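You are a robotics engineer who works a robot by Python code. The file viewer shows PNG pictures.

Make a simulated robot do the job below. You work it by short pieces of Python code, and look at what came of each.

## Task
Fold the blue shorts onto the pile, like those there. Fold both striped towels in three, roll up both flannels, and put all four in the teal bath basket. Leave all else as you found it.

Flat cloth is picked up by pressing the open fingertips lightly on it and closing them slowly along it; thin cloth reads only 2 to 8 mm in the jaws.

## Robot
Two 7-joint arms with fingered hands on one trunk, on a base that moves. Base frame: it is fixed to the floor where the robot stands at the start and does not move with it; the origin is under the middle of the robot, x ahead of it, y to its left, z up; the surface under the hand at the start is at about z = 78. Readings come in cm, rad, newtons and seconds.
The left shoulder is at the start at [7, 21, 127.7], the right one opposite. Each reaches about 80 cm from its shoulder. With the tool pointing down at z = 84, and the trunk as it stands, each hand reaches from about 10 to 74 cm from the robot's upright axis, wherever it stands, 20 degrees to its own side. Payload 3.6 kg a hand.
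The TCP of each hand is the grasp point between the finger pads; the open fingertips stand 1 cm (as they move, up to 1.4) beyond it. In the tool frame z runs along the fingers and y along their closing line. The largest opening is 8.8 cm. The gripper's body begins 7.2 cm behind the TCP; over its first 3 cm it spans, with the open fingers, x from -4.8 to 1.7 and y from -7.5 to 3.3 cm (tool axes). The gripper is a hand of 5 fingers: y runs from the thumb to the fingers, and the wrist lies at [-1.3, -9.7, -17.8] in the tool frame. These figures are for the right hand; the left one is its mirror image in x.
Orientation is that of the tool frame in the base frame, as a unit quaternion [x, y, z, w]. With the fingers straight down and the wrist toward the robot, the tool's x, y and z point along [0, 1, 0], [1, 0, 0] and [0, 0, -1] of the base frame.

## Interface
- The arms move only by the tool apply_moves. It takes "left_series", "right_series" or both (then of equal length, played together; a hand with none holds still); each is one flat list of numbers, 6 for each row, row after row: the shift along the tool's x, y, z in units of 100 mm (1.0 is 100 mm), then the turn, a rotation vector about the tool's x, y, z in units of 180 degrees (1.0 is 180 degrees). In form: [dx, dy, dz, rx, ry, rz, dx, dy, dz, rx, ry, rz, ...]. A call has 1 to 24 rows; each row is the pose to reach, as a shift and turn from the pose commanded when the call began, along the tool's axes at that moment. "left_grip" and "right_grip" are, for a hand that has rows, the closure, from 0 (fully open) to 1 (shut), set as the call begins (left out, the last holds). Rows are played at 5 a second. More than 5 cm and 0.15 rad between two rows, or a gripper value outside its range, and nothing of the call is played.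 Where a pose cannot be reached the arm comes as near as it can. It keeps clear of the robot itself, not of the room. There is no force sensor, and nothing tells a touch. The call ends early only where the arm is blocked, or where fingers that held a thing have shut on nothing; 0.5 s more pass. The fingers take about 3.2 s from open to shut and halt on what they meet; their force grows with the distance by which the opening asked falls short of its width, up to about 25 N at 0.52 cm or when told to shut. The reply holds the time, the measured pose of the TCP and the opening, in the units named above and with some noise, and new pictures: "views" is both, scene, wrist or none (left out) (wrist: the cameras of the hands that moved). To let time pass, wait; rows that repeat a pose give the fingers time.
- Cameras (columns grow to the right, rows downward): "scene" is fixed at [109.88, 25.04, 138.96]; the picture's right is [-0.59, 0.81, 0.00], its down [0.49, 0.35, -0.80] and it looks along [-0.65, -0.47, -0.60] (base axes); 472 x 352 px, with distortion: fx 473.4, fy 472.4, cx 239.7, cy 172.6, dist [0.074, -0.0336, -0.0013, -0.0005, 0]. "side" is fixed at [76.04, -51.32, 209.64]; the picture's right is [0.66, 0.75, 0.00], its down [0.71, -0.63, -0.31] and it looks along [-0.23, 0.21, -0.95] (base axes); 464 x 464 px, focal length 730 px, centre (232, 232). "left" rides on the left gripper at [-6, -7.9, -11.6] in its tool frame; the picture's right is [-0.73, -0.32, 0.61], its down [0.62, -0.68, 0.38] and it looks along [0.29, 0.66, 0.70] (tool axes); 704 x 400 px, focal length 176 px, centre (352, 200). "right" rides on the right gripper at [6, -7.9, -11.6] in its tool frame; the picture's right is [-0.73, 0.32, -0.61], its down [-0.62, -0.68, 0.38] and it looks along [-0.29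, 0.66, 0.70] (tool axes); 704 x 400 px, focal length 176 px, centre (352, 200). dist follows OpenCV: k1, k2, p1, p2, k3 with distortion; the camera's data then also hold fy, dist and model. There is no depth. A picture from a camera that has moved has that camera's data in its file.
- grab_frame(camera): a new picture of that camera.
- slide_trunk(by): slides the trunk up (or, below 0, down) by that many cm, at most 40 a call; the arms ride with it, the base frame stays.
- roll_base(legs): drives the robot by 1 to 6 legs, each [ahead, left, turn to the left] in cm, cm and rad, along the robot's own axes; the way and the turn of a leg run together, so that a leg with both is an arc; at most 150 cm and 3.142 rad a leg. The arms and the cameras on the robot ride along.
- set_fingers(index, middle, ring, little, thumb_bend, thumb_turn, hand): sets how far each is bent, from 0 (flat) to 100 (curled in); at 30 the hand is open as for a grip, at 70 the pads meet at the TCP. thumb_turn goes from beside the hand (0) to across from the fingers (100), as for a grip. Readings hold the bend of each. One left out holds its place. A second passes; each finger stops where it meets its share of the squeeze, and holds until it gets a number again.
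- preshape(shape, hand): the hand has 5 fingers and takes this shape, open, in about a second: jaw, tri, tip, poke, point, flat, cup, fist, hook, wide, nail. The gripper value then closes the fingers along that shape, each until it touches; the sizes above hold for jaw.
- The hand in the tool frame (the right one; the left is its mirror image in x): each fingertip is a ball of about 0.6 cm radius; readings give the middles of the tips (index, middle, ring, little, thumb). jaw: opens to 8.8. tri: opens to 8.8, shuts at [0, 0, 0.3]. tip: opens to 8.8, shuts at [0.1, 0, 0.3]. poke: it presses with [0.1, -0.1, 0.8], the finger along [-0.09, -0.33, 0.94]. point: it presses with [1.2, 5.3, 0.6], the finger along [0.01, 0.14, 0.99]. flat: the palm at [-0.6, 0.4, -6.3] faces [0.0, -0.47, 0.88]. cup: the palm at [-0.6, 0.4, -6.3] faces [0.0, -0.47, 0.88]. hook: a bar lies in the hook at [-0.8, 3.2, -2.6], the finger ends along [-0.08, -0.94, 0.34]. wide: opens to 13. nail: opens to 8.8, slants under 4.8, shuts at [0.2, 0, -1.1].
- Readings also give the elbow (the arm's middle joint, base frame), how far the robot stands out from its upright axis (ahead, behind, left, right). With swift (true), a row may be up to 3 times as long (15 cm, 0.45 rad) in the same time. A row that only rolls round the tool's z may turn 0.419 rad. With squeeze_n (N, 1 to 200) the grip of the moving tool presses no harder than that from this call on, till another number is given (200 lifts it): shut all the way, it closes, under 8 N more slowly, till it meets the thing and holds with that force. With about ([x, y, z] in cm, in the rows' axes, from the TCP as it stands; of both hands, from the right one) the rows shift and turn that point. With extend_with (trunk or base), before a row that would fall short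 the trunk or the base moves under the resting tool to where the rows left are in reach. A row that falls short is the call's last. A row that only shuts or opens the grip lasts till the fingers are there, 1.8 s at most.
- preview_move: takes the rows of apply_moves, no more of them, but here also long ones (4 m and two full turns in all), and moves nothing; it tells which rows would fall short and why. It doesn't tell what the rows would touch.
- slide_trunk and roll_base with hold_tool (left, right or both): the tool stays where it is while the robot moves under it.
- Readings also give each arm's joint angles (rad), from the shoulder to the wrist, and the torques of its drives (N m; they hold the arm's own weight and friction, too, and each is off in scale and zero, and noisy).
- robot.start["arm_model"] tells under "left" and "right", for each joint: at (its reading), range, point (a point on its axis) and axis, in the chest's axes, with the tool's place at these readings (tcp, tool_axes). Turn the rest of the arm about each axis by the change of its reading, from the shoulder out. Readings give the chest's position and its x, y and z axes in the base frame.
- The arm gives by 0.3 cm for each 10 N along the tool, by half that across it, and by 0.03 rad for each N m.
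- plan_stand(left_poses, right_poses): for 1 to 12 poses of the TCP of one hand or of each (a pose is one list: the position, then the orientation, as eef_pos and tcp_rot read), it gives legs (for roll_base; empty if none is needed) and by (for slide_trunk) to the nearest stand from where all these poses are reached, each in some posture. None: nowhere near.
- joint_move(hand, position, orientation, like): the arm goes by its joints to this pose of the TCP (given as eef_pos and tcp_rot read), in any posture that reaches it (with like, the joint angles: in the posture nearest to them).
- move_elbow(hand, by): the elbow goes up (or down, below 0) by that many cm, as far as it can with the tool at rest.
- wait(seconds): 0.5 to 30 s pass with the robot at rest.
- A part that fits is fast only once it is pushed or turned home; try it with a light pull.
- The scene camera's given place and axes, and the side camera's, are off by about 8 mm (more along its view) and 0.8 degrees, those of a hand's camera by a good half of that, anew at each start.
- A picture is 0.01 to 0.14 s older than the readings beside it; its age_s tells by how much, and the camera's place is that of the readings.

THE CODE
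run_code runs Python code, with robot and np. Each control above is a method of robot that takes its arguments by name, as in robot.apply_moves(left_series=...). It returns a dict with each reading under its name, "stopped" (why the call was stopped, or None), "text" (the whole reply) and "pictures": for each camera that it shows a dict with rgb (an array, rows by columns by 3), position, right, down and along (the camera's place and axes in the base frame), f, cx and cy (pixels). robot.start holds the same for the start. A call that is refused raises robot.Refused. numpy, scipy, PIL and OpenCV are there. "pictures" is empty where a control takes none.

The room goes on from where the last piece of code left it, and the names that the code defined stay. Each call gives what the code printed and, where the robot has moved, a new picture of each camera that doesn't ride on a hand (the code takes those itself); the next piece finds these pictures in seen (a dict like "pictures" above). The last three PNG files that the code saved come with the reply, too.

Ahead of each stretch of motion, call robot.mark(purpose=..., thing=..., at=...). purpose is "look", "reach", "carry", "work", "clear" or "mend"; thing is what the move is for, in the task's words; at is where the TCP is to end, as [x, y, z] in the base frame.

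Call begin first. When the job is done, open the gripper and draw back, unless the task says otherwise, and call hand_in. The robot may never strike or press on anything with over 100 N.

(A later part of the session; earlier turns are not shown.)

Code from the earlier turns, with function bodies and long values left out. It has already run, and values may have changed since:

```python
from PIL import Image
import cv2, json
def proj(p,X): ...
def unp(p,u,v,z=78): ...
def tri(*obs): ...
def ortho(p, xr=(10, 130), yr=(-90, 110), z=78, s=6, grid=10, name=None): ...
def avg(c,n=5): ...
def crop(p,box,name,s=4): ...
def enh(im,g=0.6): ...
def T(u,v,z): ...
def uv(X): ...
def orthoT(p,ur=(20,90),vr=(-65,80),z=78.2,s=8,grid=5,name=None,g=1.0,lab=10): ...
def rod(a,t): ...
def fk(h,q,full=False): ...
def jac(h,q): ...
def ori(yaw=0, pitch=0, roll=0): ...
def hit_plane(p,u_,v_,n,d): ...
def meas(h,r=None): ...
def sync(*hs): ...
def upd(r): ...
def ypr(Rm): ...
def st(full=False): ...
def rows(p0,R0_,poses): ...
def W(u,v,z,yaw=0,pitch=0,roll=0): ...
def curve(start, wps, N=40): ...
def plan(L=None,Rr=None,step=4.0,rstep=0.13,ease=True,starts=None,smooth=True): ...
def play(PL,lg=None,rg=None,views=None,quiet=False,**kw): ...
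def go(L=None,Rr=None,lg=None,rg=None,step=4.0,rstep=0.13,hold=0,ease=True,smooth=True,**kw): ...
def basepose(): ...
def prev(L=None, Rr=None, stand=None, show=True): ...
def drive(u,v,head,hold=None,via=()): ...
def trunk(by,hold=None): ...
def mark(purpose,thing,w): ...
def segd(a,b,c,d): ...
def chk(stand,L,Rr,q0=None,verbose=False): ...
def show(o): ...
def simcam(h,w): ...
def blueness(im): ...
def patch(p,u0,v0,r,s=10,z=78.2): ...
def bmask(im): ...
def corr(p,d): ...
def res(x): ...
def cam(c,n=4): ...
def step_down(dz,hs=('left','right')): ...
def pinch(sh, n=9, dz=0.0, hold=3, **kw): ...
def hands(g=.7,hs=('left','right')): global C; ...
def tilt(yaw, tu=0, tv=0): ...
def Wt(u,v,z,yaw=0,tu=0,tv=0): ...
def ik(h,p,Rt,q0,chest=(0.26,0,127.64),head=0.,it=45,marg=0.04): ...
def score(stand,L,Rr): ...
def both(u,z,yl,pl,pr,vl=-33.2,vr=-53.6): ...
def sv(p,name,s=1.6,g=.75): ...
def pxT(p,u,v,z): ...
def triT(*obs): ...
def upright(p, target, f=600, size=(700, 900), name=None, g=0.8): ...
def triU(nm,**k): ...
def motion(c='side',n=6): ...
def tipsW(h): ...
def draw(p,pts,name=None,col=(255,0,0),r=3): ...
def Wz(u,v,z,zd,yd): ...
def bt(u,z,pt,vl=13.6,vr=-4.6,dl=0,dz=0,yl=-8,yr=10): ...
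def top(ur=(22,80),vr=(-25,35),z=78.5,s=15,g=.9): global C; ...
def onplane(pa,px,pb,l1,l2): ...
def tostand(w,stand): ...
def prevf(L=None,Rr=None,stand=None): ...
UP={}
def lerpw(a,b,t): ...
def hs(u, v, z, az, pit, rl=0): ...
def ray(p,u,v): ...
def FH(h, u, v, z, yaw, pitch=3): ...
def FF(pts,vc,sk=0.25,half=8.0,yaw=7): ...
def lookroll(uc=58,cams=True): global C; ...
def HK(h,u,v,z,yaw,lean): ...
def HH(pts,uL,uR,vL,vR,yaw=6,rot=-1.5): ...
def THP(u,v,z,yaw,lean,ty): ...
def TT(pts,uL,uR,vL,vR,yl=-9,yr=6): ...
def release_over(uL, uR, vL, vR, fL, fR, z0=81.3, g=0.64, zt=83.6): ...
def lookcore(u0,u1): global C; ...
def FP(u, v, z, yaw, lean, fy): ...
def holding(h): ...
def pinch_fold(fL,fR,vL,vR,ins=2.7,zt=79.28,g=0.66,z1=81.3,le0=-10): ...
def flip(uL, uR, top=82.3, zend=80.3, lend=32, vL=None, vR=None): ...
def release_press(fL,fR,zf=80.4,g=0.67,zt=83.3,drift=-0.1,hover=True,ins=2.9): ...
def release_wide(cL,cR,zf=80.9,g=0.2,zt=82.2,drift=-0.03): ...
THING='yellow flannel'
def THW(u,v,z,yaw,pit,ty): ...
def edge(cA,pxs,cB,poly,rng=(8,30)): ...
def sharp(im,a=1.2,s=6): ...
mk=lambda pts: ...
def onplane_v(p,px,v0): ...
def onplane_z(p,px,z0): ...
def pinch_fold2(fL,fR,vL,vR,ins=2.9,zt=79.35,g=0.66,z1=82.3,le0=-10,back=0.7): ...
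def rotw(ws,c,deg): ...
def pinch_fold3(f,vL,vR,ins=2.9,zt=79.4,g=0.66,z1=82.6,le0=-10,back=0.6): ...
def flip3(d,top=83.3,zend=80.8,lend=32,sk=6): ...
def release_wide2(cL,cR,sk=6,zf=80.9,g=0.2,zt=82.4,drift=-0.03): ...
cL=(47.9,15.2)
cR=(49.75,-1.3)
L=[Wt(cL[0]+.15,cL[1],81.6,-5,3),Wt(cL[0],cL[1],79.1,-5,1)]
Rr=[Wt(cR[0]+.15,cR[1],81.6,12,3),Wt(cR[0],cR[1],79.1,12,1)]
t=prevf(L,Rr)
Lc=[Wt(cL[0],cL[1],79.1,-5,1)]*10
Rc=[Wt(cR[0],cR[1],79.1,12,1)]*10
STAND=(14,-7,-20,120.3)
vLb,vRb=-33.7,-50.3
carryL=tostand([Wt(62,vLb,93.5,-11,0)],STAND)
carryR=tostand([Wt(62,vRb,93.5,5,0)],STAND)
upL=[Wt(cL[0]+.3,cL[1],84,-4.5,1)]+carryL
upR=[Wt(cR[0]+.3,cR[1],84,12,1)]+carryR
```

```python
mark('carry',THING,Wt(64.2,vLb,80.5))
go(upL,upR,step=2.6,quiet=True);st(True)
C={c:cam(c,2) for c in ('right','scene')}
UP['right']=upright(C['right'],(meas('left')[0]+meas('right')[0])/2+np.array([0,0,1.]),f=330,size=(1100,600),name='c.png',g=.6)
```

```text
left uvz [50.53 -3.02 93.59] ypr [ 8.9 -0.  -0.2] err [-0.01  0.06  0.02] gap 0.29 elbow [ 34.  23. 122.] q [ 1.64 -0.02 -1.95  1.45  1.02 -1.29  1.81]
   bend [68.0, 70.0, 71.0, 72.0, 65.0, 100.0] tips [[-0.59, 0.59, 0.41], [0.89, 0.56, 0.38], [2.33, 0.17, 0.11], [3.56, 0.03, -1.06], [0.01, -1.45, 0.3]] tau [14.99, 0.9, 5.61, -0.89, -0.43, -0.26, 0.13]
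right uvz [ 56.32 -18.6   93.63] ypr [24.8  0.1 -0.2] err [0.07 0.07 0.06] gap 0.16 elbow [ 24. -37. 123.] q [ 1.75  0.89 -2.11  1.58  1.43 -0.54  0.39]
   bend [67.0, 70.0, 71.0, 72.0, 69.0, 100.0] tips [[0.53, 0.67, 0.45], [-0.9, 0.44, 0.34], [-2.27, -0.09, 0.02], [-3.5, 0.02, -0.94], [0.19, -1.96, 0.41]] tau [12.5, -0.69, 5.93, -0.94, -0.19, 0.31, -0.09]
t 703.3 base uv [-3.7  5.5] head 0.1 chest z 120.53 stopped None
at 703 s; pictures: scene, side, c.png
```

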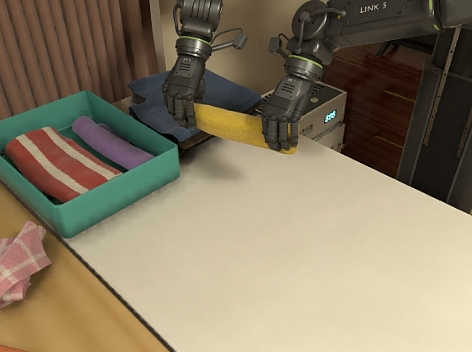

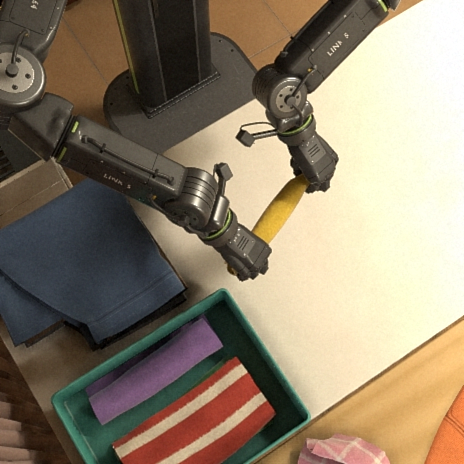

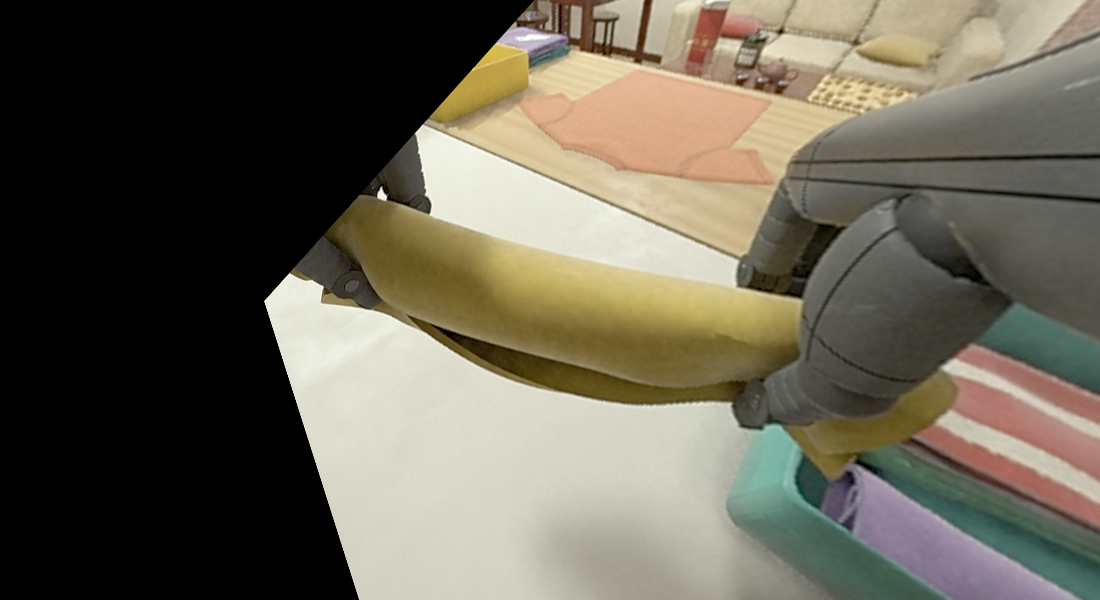

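```python
mark('carry',THING,Wt(62,vLb,93.5))
drive(14,-7,-20)
C={c:cam(c,3) for c in ('left','right','scene','side')}
UP['right']=upright(C['right'],T(63,-41,86),f=330,size=(1100,750),name='c.png',g=.6)
UP['left']=upright(C['left'],T(63,-42,86),f=330,size=(1100,750),name='b.png',g=.6)
UP['scene']=upright(C['scene'],T(63,-41,87),f=2400,size=(1100,750),name='a.png')
```

```text
left uvz [ 61.4  -34.32  93.5 ] ypr [-11.7  -0.2  -0. ] err [0. 0. 0.] gap 0.28 elbow [ 55.  -3. 122.] q [ 1.64 -0.02 -1.95  1.44  1.02 -1.28  1.81]
right uvz [ 61.25 -50.91  93.55] ypr [ 4.2 -0.   0.2] err [0. 0. 0.] gap 0.17 elbow [ 25. -57. 123.] q [ 1.74  0.88 -2.11  1.58  1.44 -0.54  0.38]
t 705.6 base uv [13.3 -7. ] head -20.6 chest z 120.53 stopped None
at 706 s; pictures: scene, side, c.png, b.png, a.png
```

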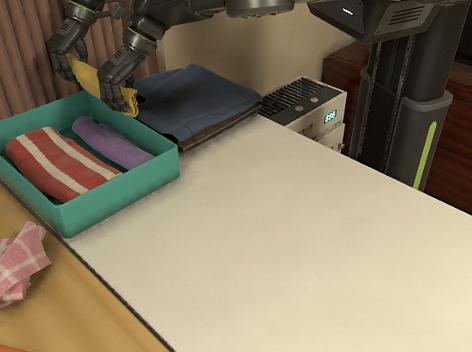

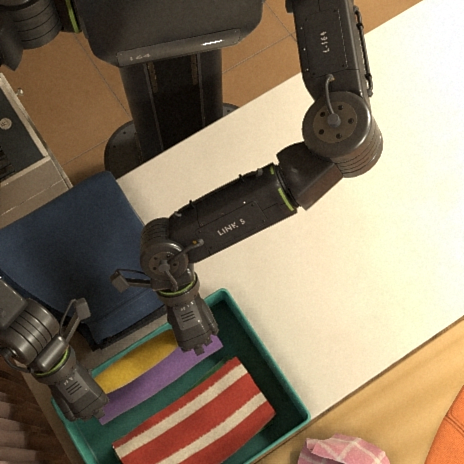

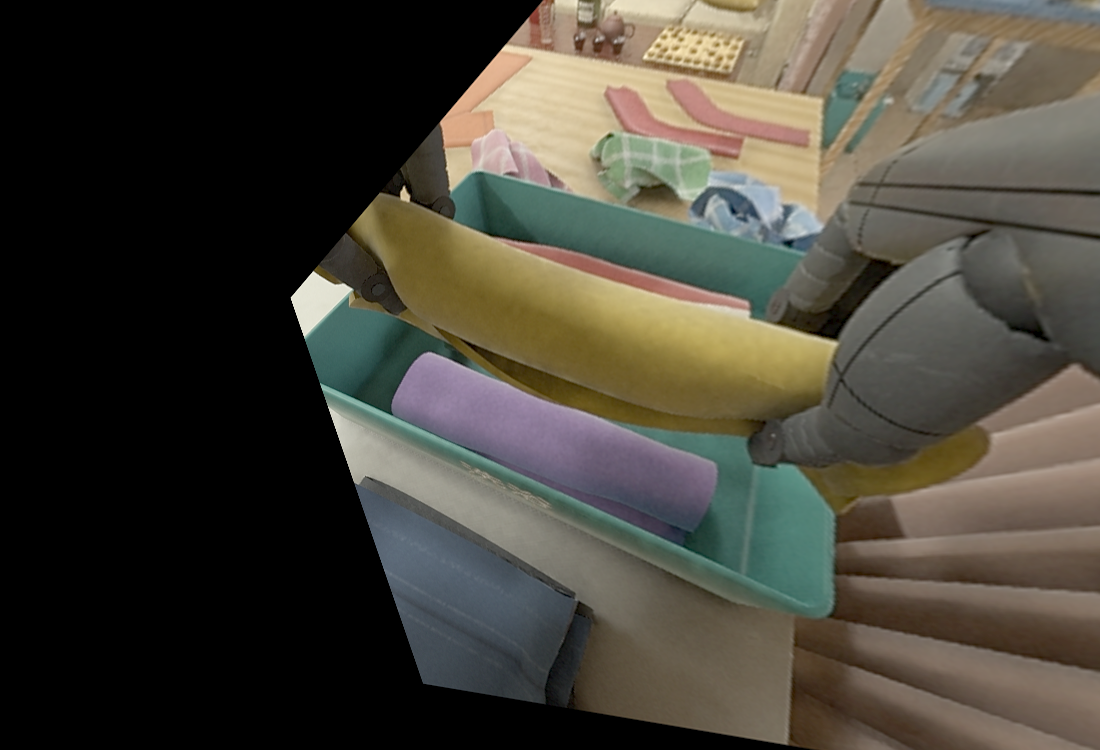

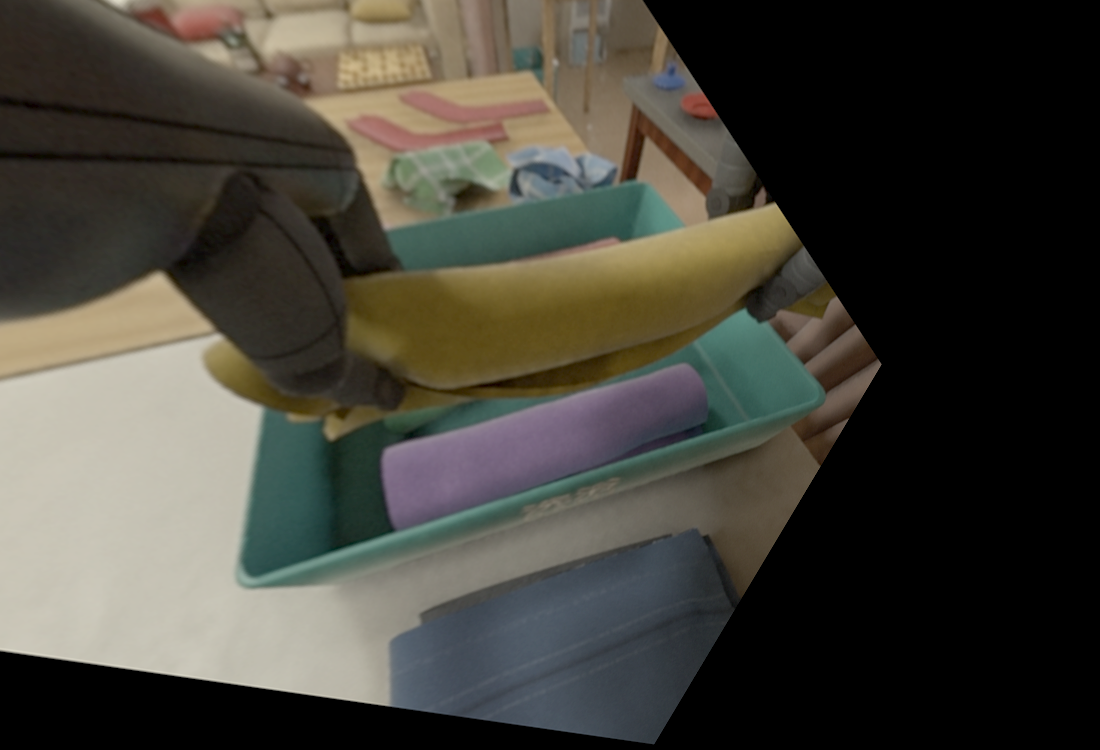

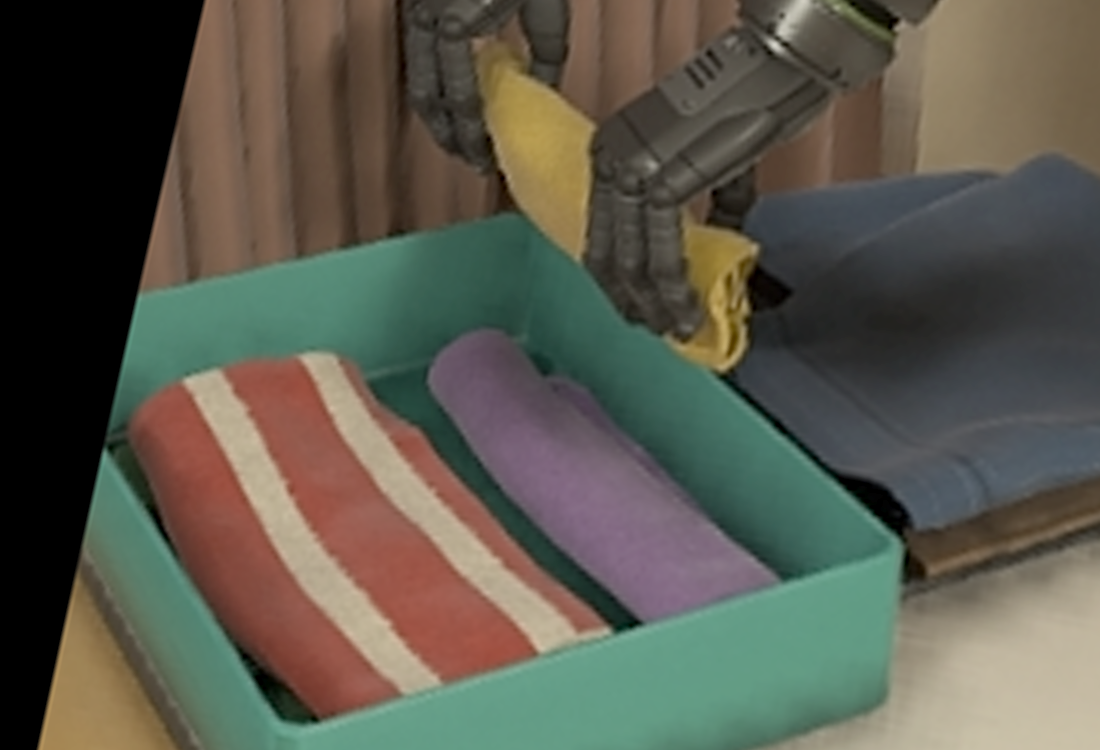

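```python
triU('rim NR',right=(829,610),left=(822,398),scene=(520,213))
triU('rim NL',left=(242,580),scene=(900,540))
triU('purple lip R',right=(700,522),left=(707,420))
triU('purple topR',right=(712,463),left=(692,366),scene=(487,330))
triU('purple topL',right=(424,353),left=(384,448))
triU('yellow L end bottom',left=(335,437),scene=(725,370))
triU('yellow tail mid',right=(560,400),left=(560,395))
for h in('left','right'):print(h,[uv(x).round(1).tolist() for x in tipsW(h)])
L=[Wt(63.4,vLb,88,-11,2),Wt(64.5,vLb,84,-11,4)];Rr=[Wt(63.4,vRb,88,5,2),Wt(64.5,vRb,84,5,4)]
print(prevf(L+[Wt(63.8,vLb,80.2,-11,4)],Rr+[Wt(63.8,vRb,80.2,5,4)]))
```

```text
rim NR [ 56.  -58.1  86.1] [0.25 0.07 0.18]
rim NL [ 56.3 -24.1  86.2] [0.19 0.19]
purple lip R [ 58.8 -53.9  80.2] [0.41 0.41]
purple topR [ 61.4 -52.3  84.1] [0.65 0.38 0.96]
purple topL [ 62.9 -29.7  82.2] [0.09 0.09]
yellow L end bottom [ 60.  -31.3  91.3] [0.12 0.12]
yellow tail mid [ 61.7 -42.2  85.5] [0.07 0.07]
left [[61.9, -35.0, 93.1], [62.1, -33.6, 93.1], [61.9, -32.0, 93.4], [62.2, -30.8, 94.6], [59.9, -34.2, 93.2]]
right [[61.8, -50.3, 93.2], [61.8, -51.8, 93.2], [61.3, -53.2, 93.5], [61.5, -54.4, 94.5], [59.4, -51.1, 93.2]]
ok
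at 706 s; pictures: scene, side
```

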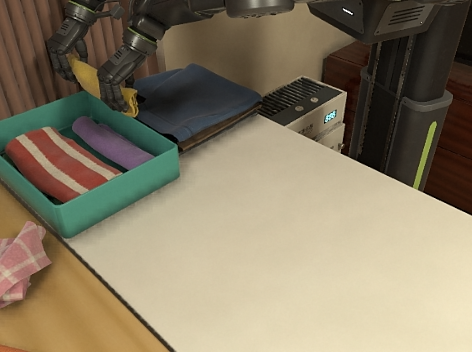

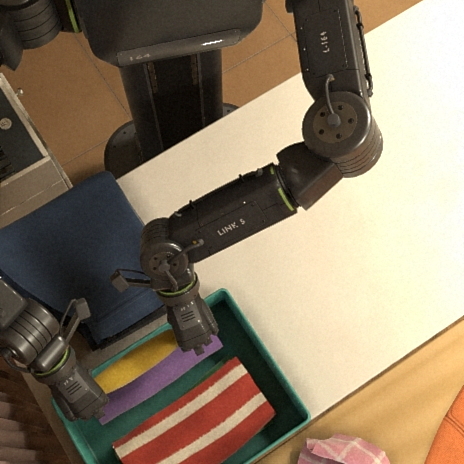

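```python
vLb,vRb=-33.5,-50.1
L=[Wt(63.8,vLb,89,-11,2),Wt(65.2,vLb,84,-11,4)];Rr=[Wt(64.0,vRb,89,5,2),Wt(65.4,vRb,84,5,4)]
t=prevf(L+[Wt(63.8,vLb,80.2,-11,4)],Rr+[Wt(63.8,vRb,80.2,5,4)]);print(t)
def lookb():
    global C
    C={c:cam(c,3) for c in ('left','right','scene','side')}
    a=upright(C['right'],T(63.5,-42,81),f=330,size=(1000,560),g=.6);b=upright(C['left'],T(63.5,-42,81),f=330,size=(1000,560),g=.6)
    UP['right']=a;UP['left']=b
    Image.fromarray(np.vstack([a['rgb'],b['rgb']])).save('c.png')
    UP['scene']=upright(C['scene'],T(65,-41,83),f=2800,size=(1100,750),name='a.png')
    orthoT(C['side'],(50,84),(-62,-20),z=81,s=20,name='b.png',g=.8)
if t=='ok':
    mark('carry',THING,Wt(64,vLb,80.4))
    go(L,Rr,step=2.0,quiet=True);st();lookb()
```

```text
ok
left uvz [ 65.15 -33.47  84.05] ypr [-11.1   3.8   0.6] err [-0.05  0.03  0.05] gap 0.29 elbow [ 54.  -3. 113.] q [ 1.36 -0.02 -1.94  1.22  0.71 -1.21  1.77]
right uvz [ 65.43 -50.03  84.05] ypr [ 5.1  4.1 -0.5] err [0.03 0.07 0.05] gap 0.18 elbow [ 30. -54. 117.] q [ 1.48  0.7  -2.09  1.28  1.36 -0.3   0.39]
t 707.5 base uv [13.3 -7. ] head -20.6 chest z 120.61 stopped None
at 708 s; pictures: scene, side, c.png, a.png, b.png
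```

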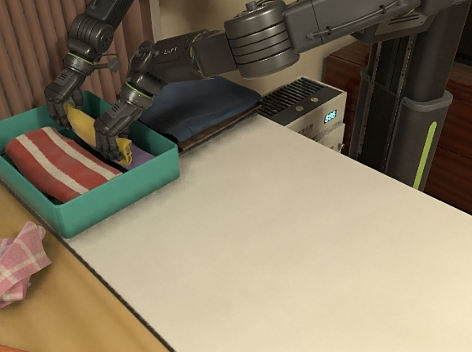

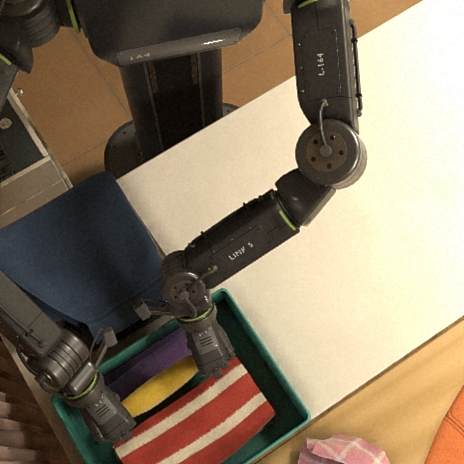

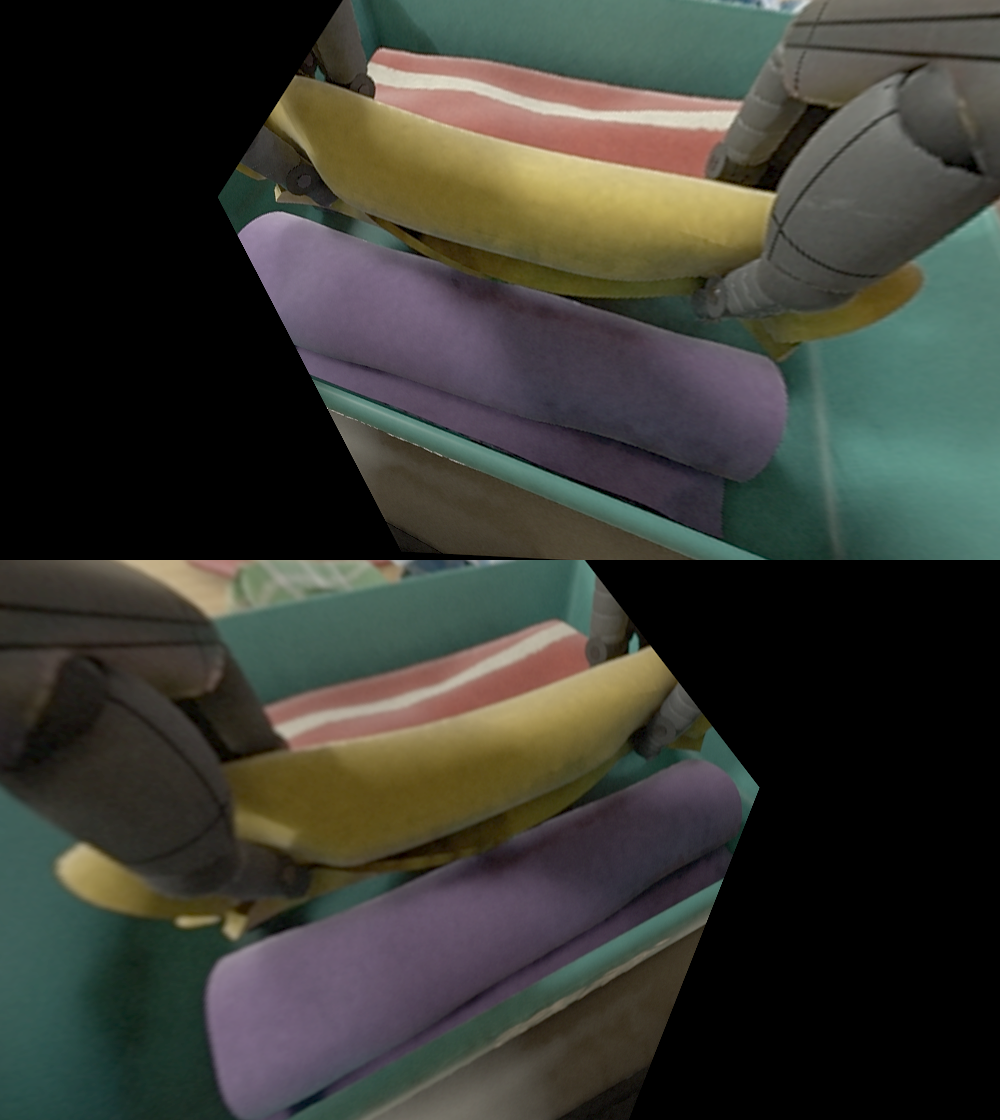

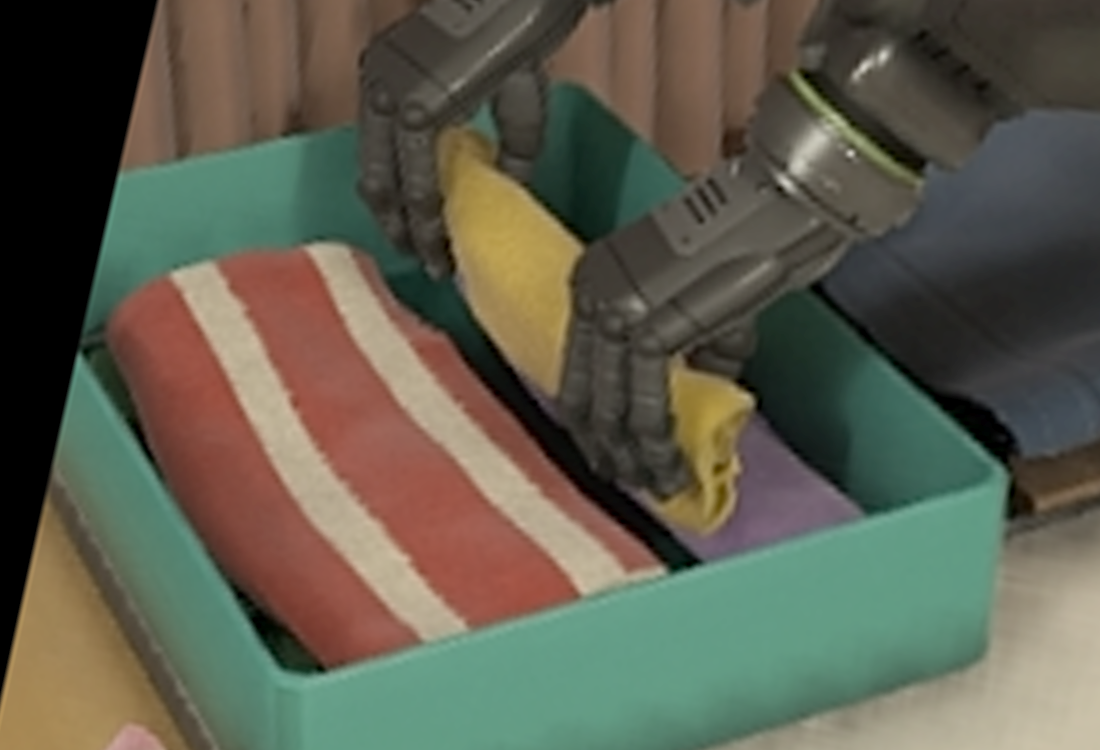

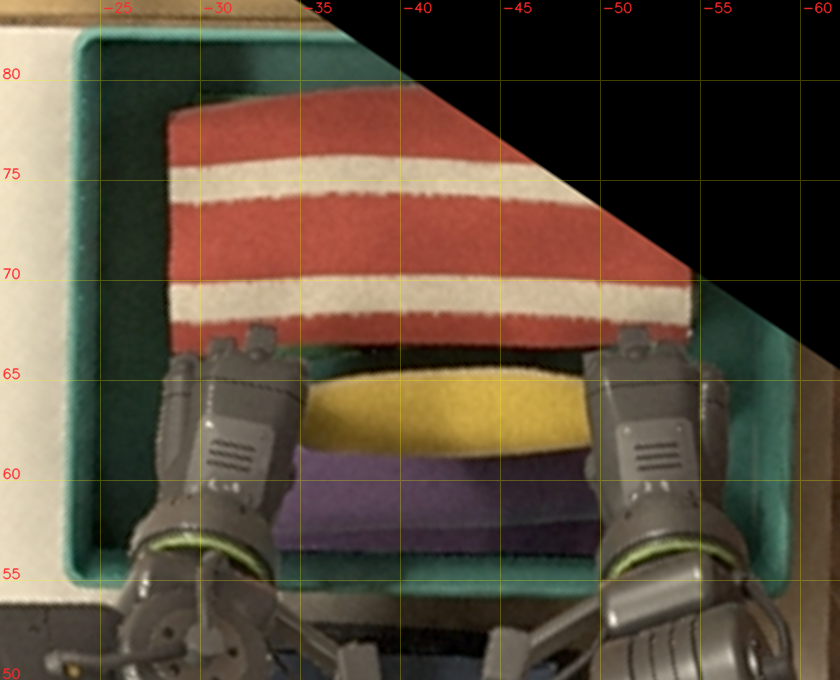

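```python
L=[Wt(65.1,vLb,82.4,-11,4),Wt(64.6,vLb,81.2,-11,4),Wt(63.7,vLb,80.2,-11,4)]
Rr=[Wt(65.3,vRb,82.4,5,4),Wt(64.8,vRb,81.2,5,4),Wt(63.9,vRb,80.2,5,4)]
t=prevf(L,Rr);print(t)
if t=='ok':
    go(L,Rr,step=0.9,quiet=True);st(True);lookb()
```

```text
ok
left uvz [ 63.69 -33.46  80.32] ypr [-11.1   3.8   0.6] err [-0.01  0.04  0.12] gap 0.3 elbow [ 52.  -3. 108.] q [ 1.17 -0.03 -1.79  1.16  0.51 -1.25  1.7 ]
   bend [68.0, 70.0, 71.0, 72.0, 65.0, 100.0] tips [[-0.59, 0.59, 0.41], [0.89, 0.56, 0.38], [2.36, 0.05, 0.06], [3.56, 0.03, -1.06], [-0.2, -1.27, 0.28]] tau [12.48, -1.82, 4.32, 0.8, -0.24, -0.18, 0.06]
right uvz [ 64.04 -50.06  80.52] ypr [ 5.1  4.2 -0.6] err [0.14 0.04 0.32] gap 0.2 elbow [ 29. -54. 115.] q [ 1.39  0.7  -2.08  1.26  1.24 -0.24  0.47]
   bend [67.0, 69.0, 71.0, 72.0, 67.0, 100.0] tips [[0.55, 0.59, 0.4], [-1.04, 0.45, 0.39], [-2.39, 0.05, 0.1], [-3.5, 0.02, -0.94], [-0.09, -1.82, 0.47]] tau [9.98, 2.82, 2.67, -0.1, -0.14, -0.67, -0.1]
t 709.3 base uv [13.3 -7. ] head -20.6 chest z 120.56 stopped None
at 709 s; pictures: scene, side, c.png, a.png, b.png
```

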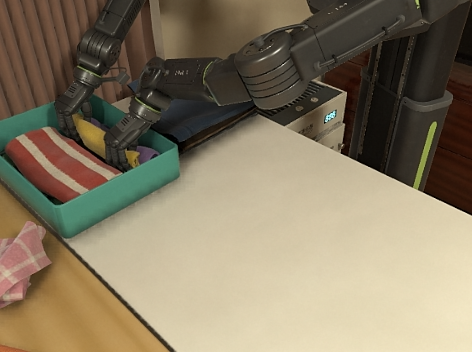

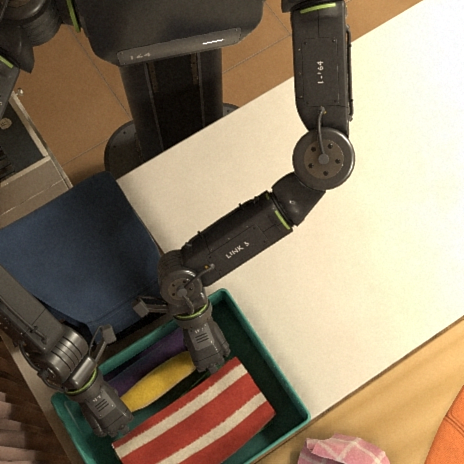

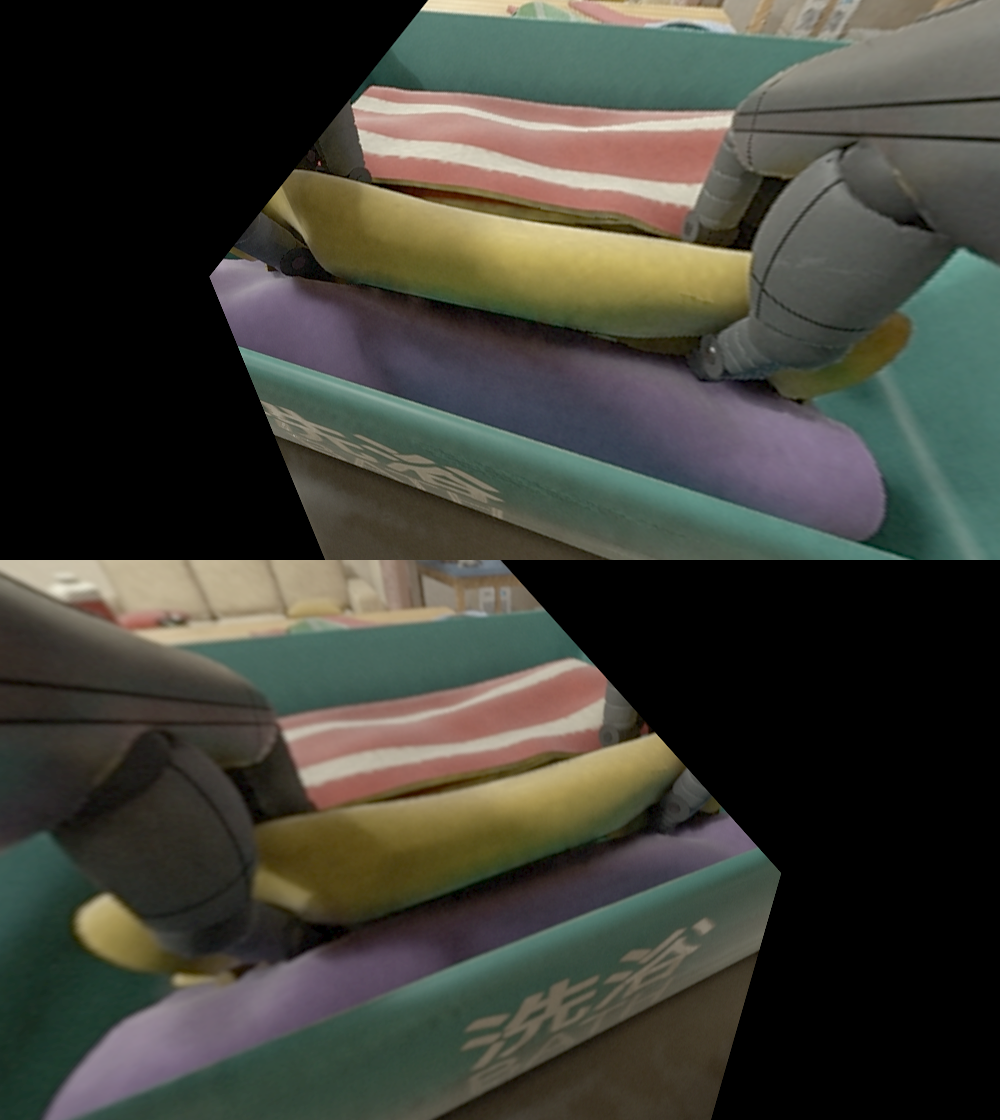

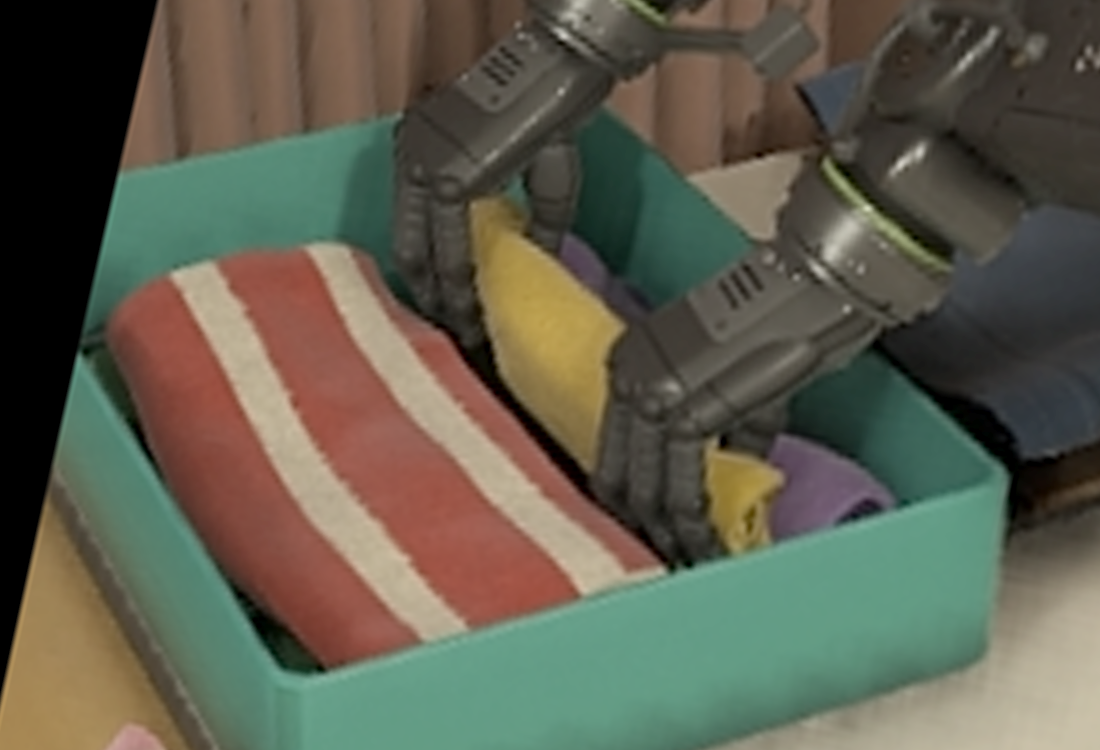

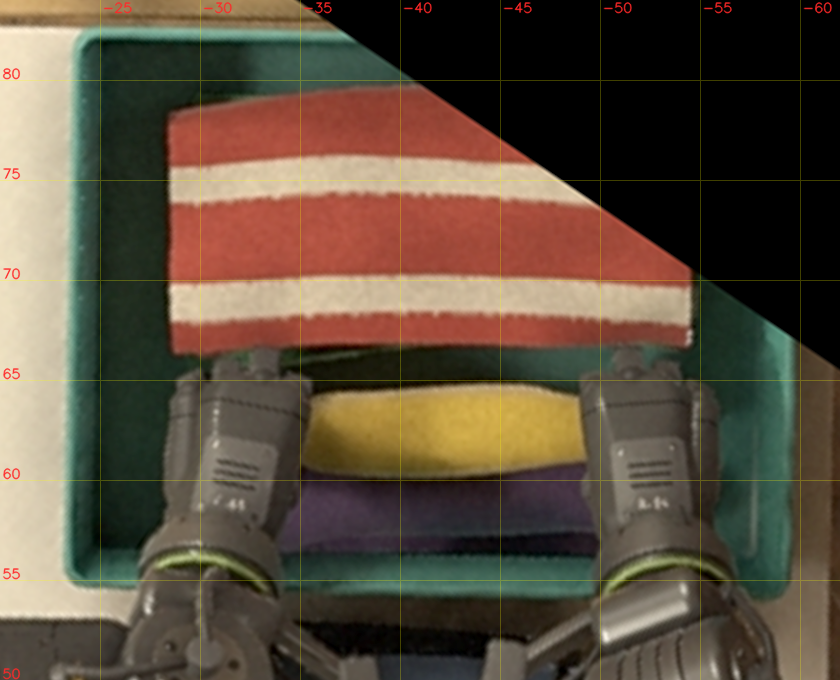

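```python
seq=[(63.65,80.4,3),(63.55,80.6,2),(63.45,80.8,0.5),(63.3,81.0,-1),(63.15,81.15,-2.5),(63.0,81.3,-4),(63.0,81.3,-4)]
L=[Wt(u,vLb,z,-11,le) for u,z,le in seq];Rr=[Wt(u+.25,vRb,z,5,le) for u,z,le in seq]
t=prevf(L[:6],Rr[:6]);print(t)
if t=='ok':
    mark('clear',THING,Wt(63,vLb,92))
    play({'left':L,'right':Rr},0.44,0.44,quiet=True);st(True);lookb()
    for h in('left','right'):print(h,[uv(x).round(1).tolist() for x in tipsW(h)])
```

```text
ok
left uvz [ 63.01 -33.44  81.31] ypr [-11.   -3.7  -0.9] err [0.01 0.06 0.01] gap 4.98 elbow [ 53.  -2. 109.] q [ 1.18  0.   -1.72  1.17  0.65 -1.24  1.61]
   bend [48.0, 48.0, 47.0, 48.0, 47.0, 100.0] tips [[-0.52, 2.97, 0.41], [0.94, 3.0, 0.32], [2.29, 3.09, -0.03], [3.6, 3.29, -1.06], [0.01, -3.19, 0.3]] tau [14.41, -2.25, 5.35, 1.22, -0.5, 0.02, 0.17]
right uvz [ 63.29 -50.05  81.36] ypr [ 5.1 -3.8  0.3] err [0.04 0.05 0.06] gap 2.98 elbow [ 30. -54. 116.] q [ 1.42  0.68 -2.05  1.23  1.52 -0.42  0.22]
   bend [59.0, 56.0, 59.0, 59.0, 58.0, 100.0] tips [[0.47, 1.86, 0.33], [-0.96, 2.21, 0.31], [-2.27, 1.79, 0.0], [-3.61, 2.04, -1.03], [0.14, -1.74, 0.21]] tau [14.53, 1.06, 5.01, -0.31, -0.02, 0.34, -0.06]
t 711.3 base uv [13.3 -7. ] head -20.6 chest z 120.59 stopped None
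left [[65.8, -34.5, 80.7], [66.1, -33.1, 80.8], [66.5, -31.8, 81.1], [67.0, -30.5, 82.1], [59.9, -32.8, 81.2]]
right [[65.1, -49.4, 80.9], [65.5, -50.8, 80.9], [65.3, -52.2, 81.2], [65.7, -53.5, 82.2], [61.5, -50.1, 81.3]]
at 712 s; pictures: scene, side, c.png, a.png, b.png
```

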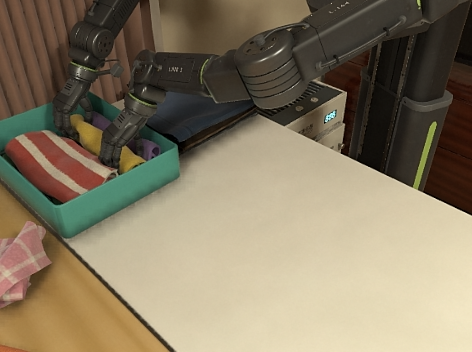

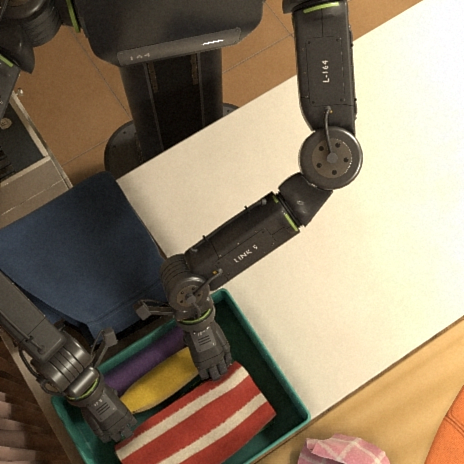

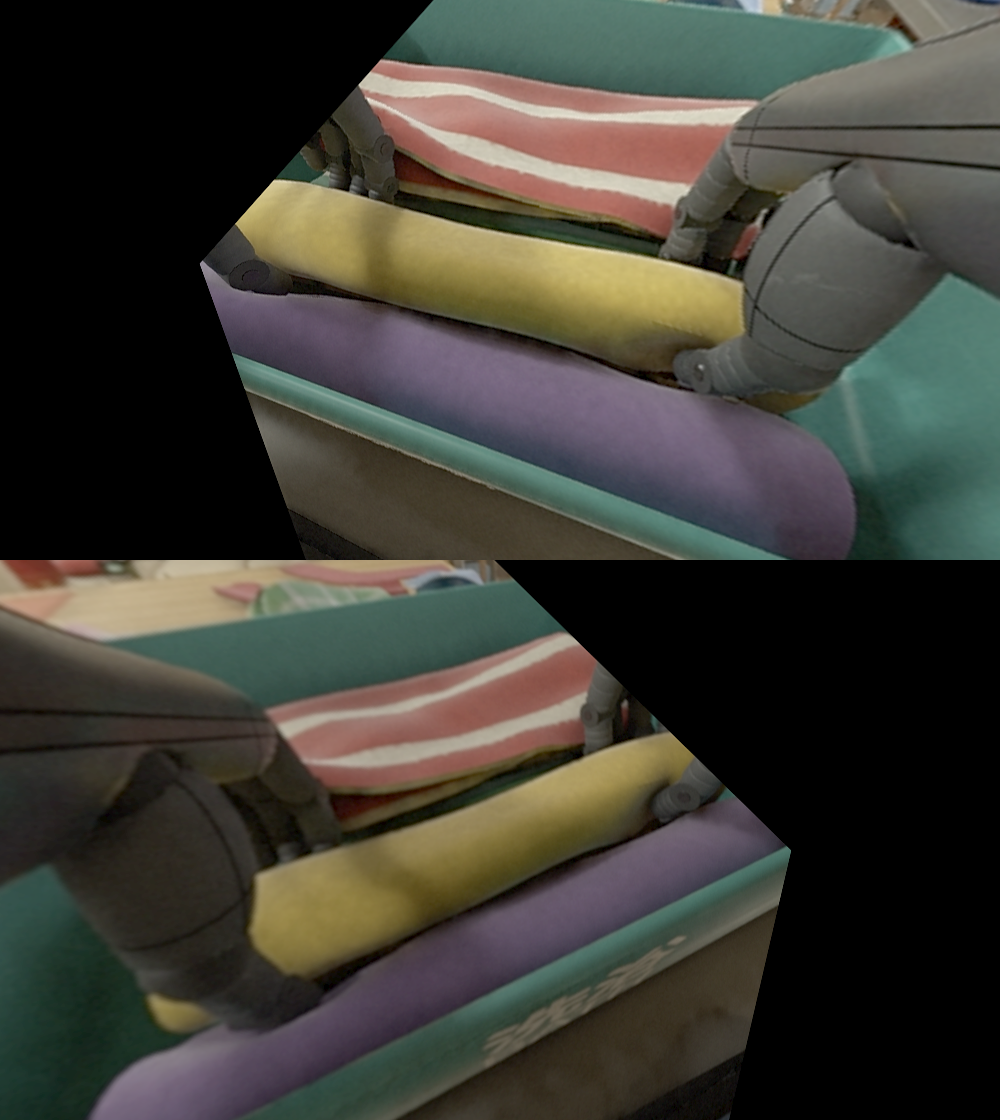

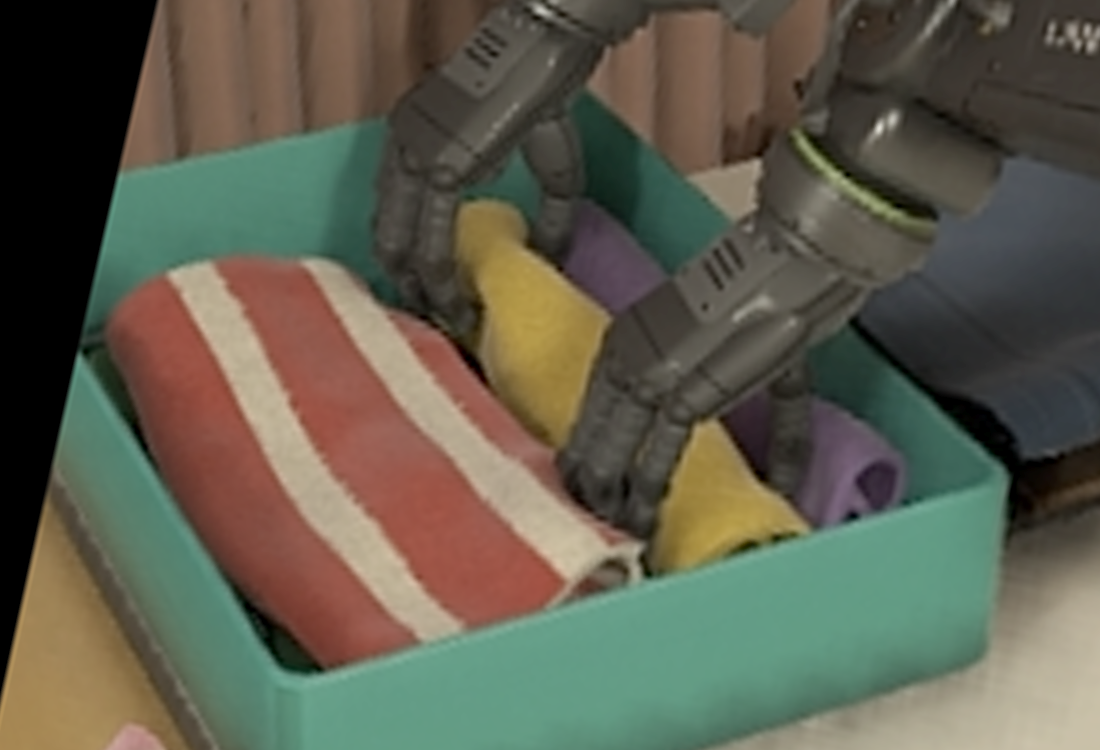

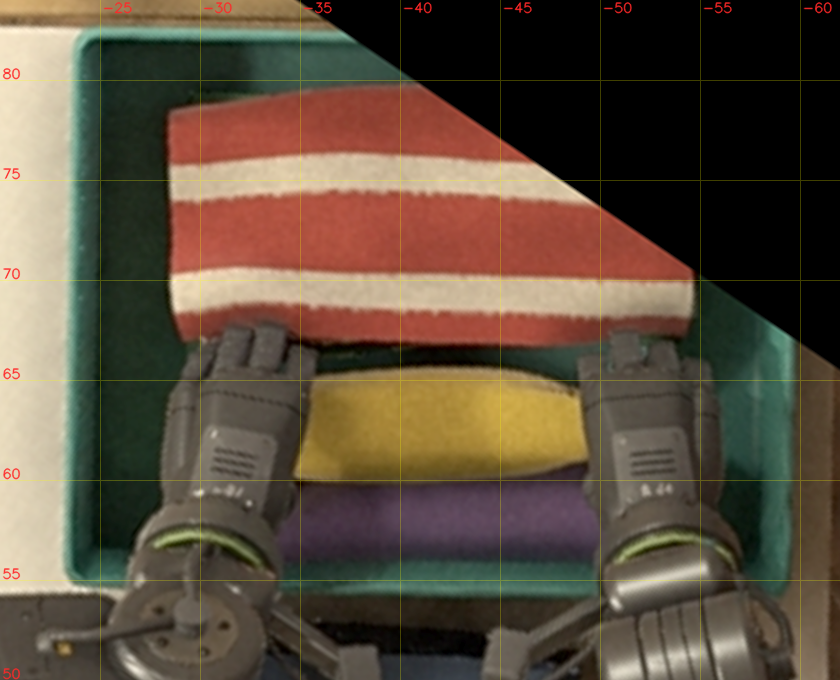

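```python
r=robot.grab_frame(camera='right')
print({k:r[k] for k in r if ('right' in k and ('gap' in k or 'bend' in k or 'tips' in k)) or k=='time_s'})
print(r['text'][:1500])
```

```text
{}
taken
at 712 s; pictures: none, as the robot has not moved
```

```python
C={c:cam(c,3) for c in ('left','right','scene')}
a=upright(C['right'],T(63.5,-50,81.5),f=700,size=(1000,700),g=.55)
b=upright(C['left'],T(63.5,-33.5,81.5),f=700,size=(1000,700),g=.55)
for o,h,nm in((a,'right','a.png'),(b,'left','b.png')):
    im=np.ascontiguousarray(o['rgb'])
    for x in tipsW(h):
        q=proj(o,np.array(x));cv2.circle(im,(int(q[0]),int(q[1])),8,(255,0,0),2)
    Image.fromarray(im).save(nm)
UP['scene']=upright(C['scene'],T(65,-41,83),f=3600,size=(1100,850),name='c.png')
```

```text
at 712 s; pictures: a.png, b.png, c.png
```

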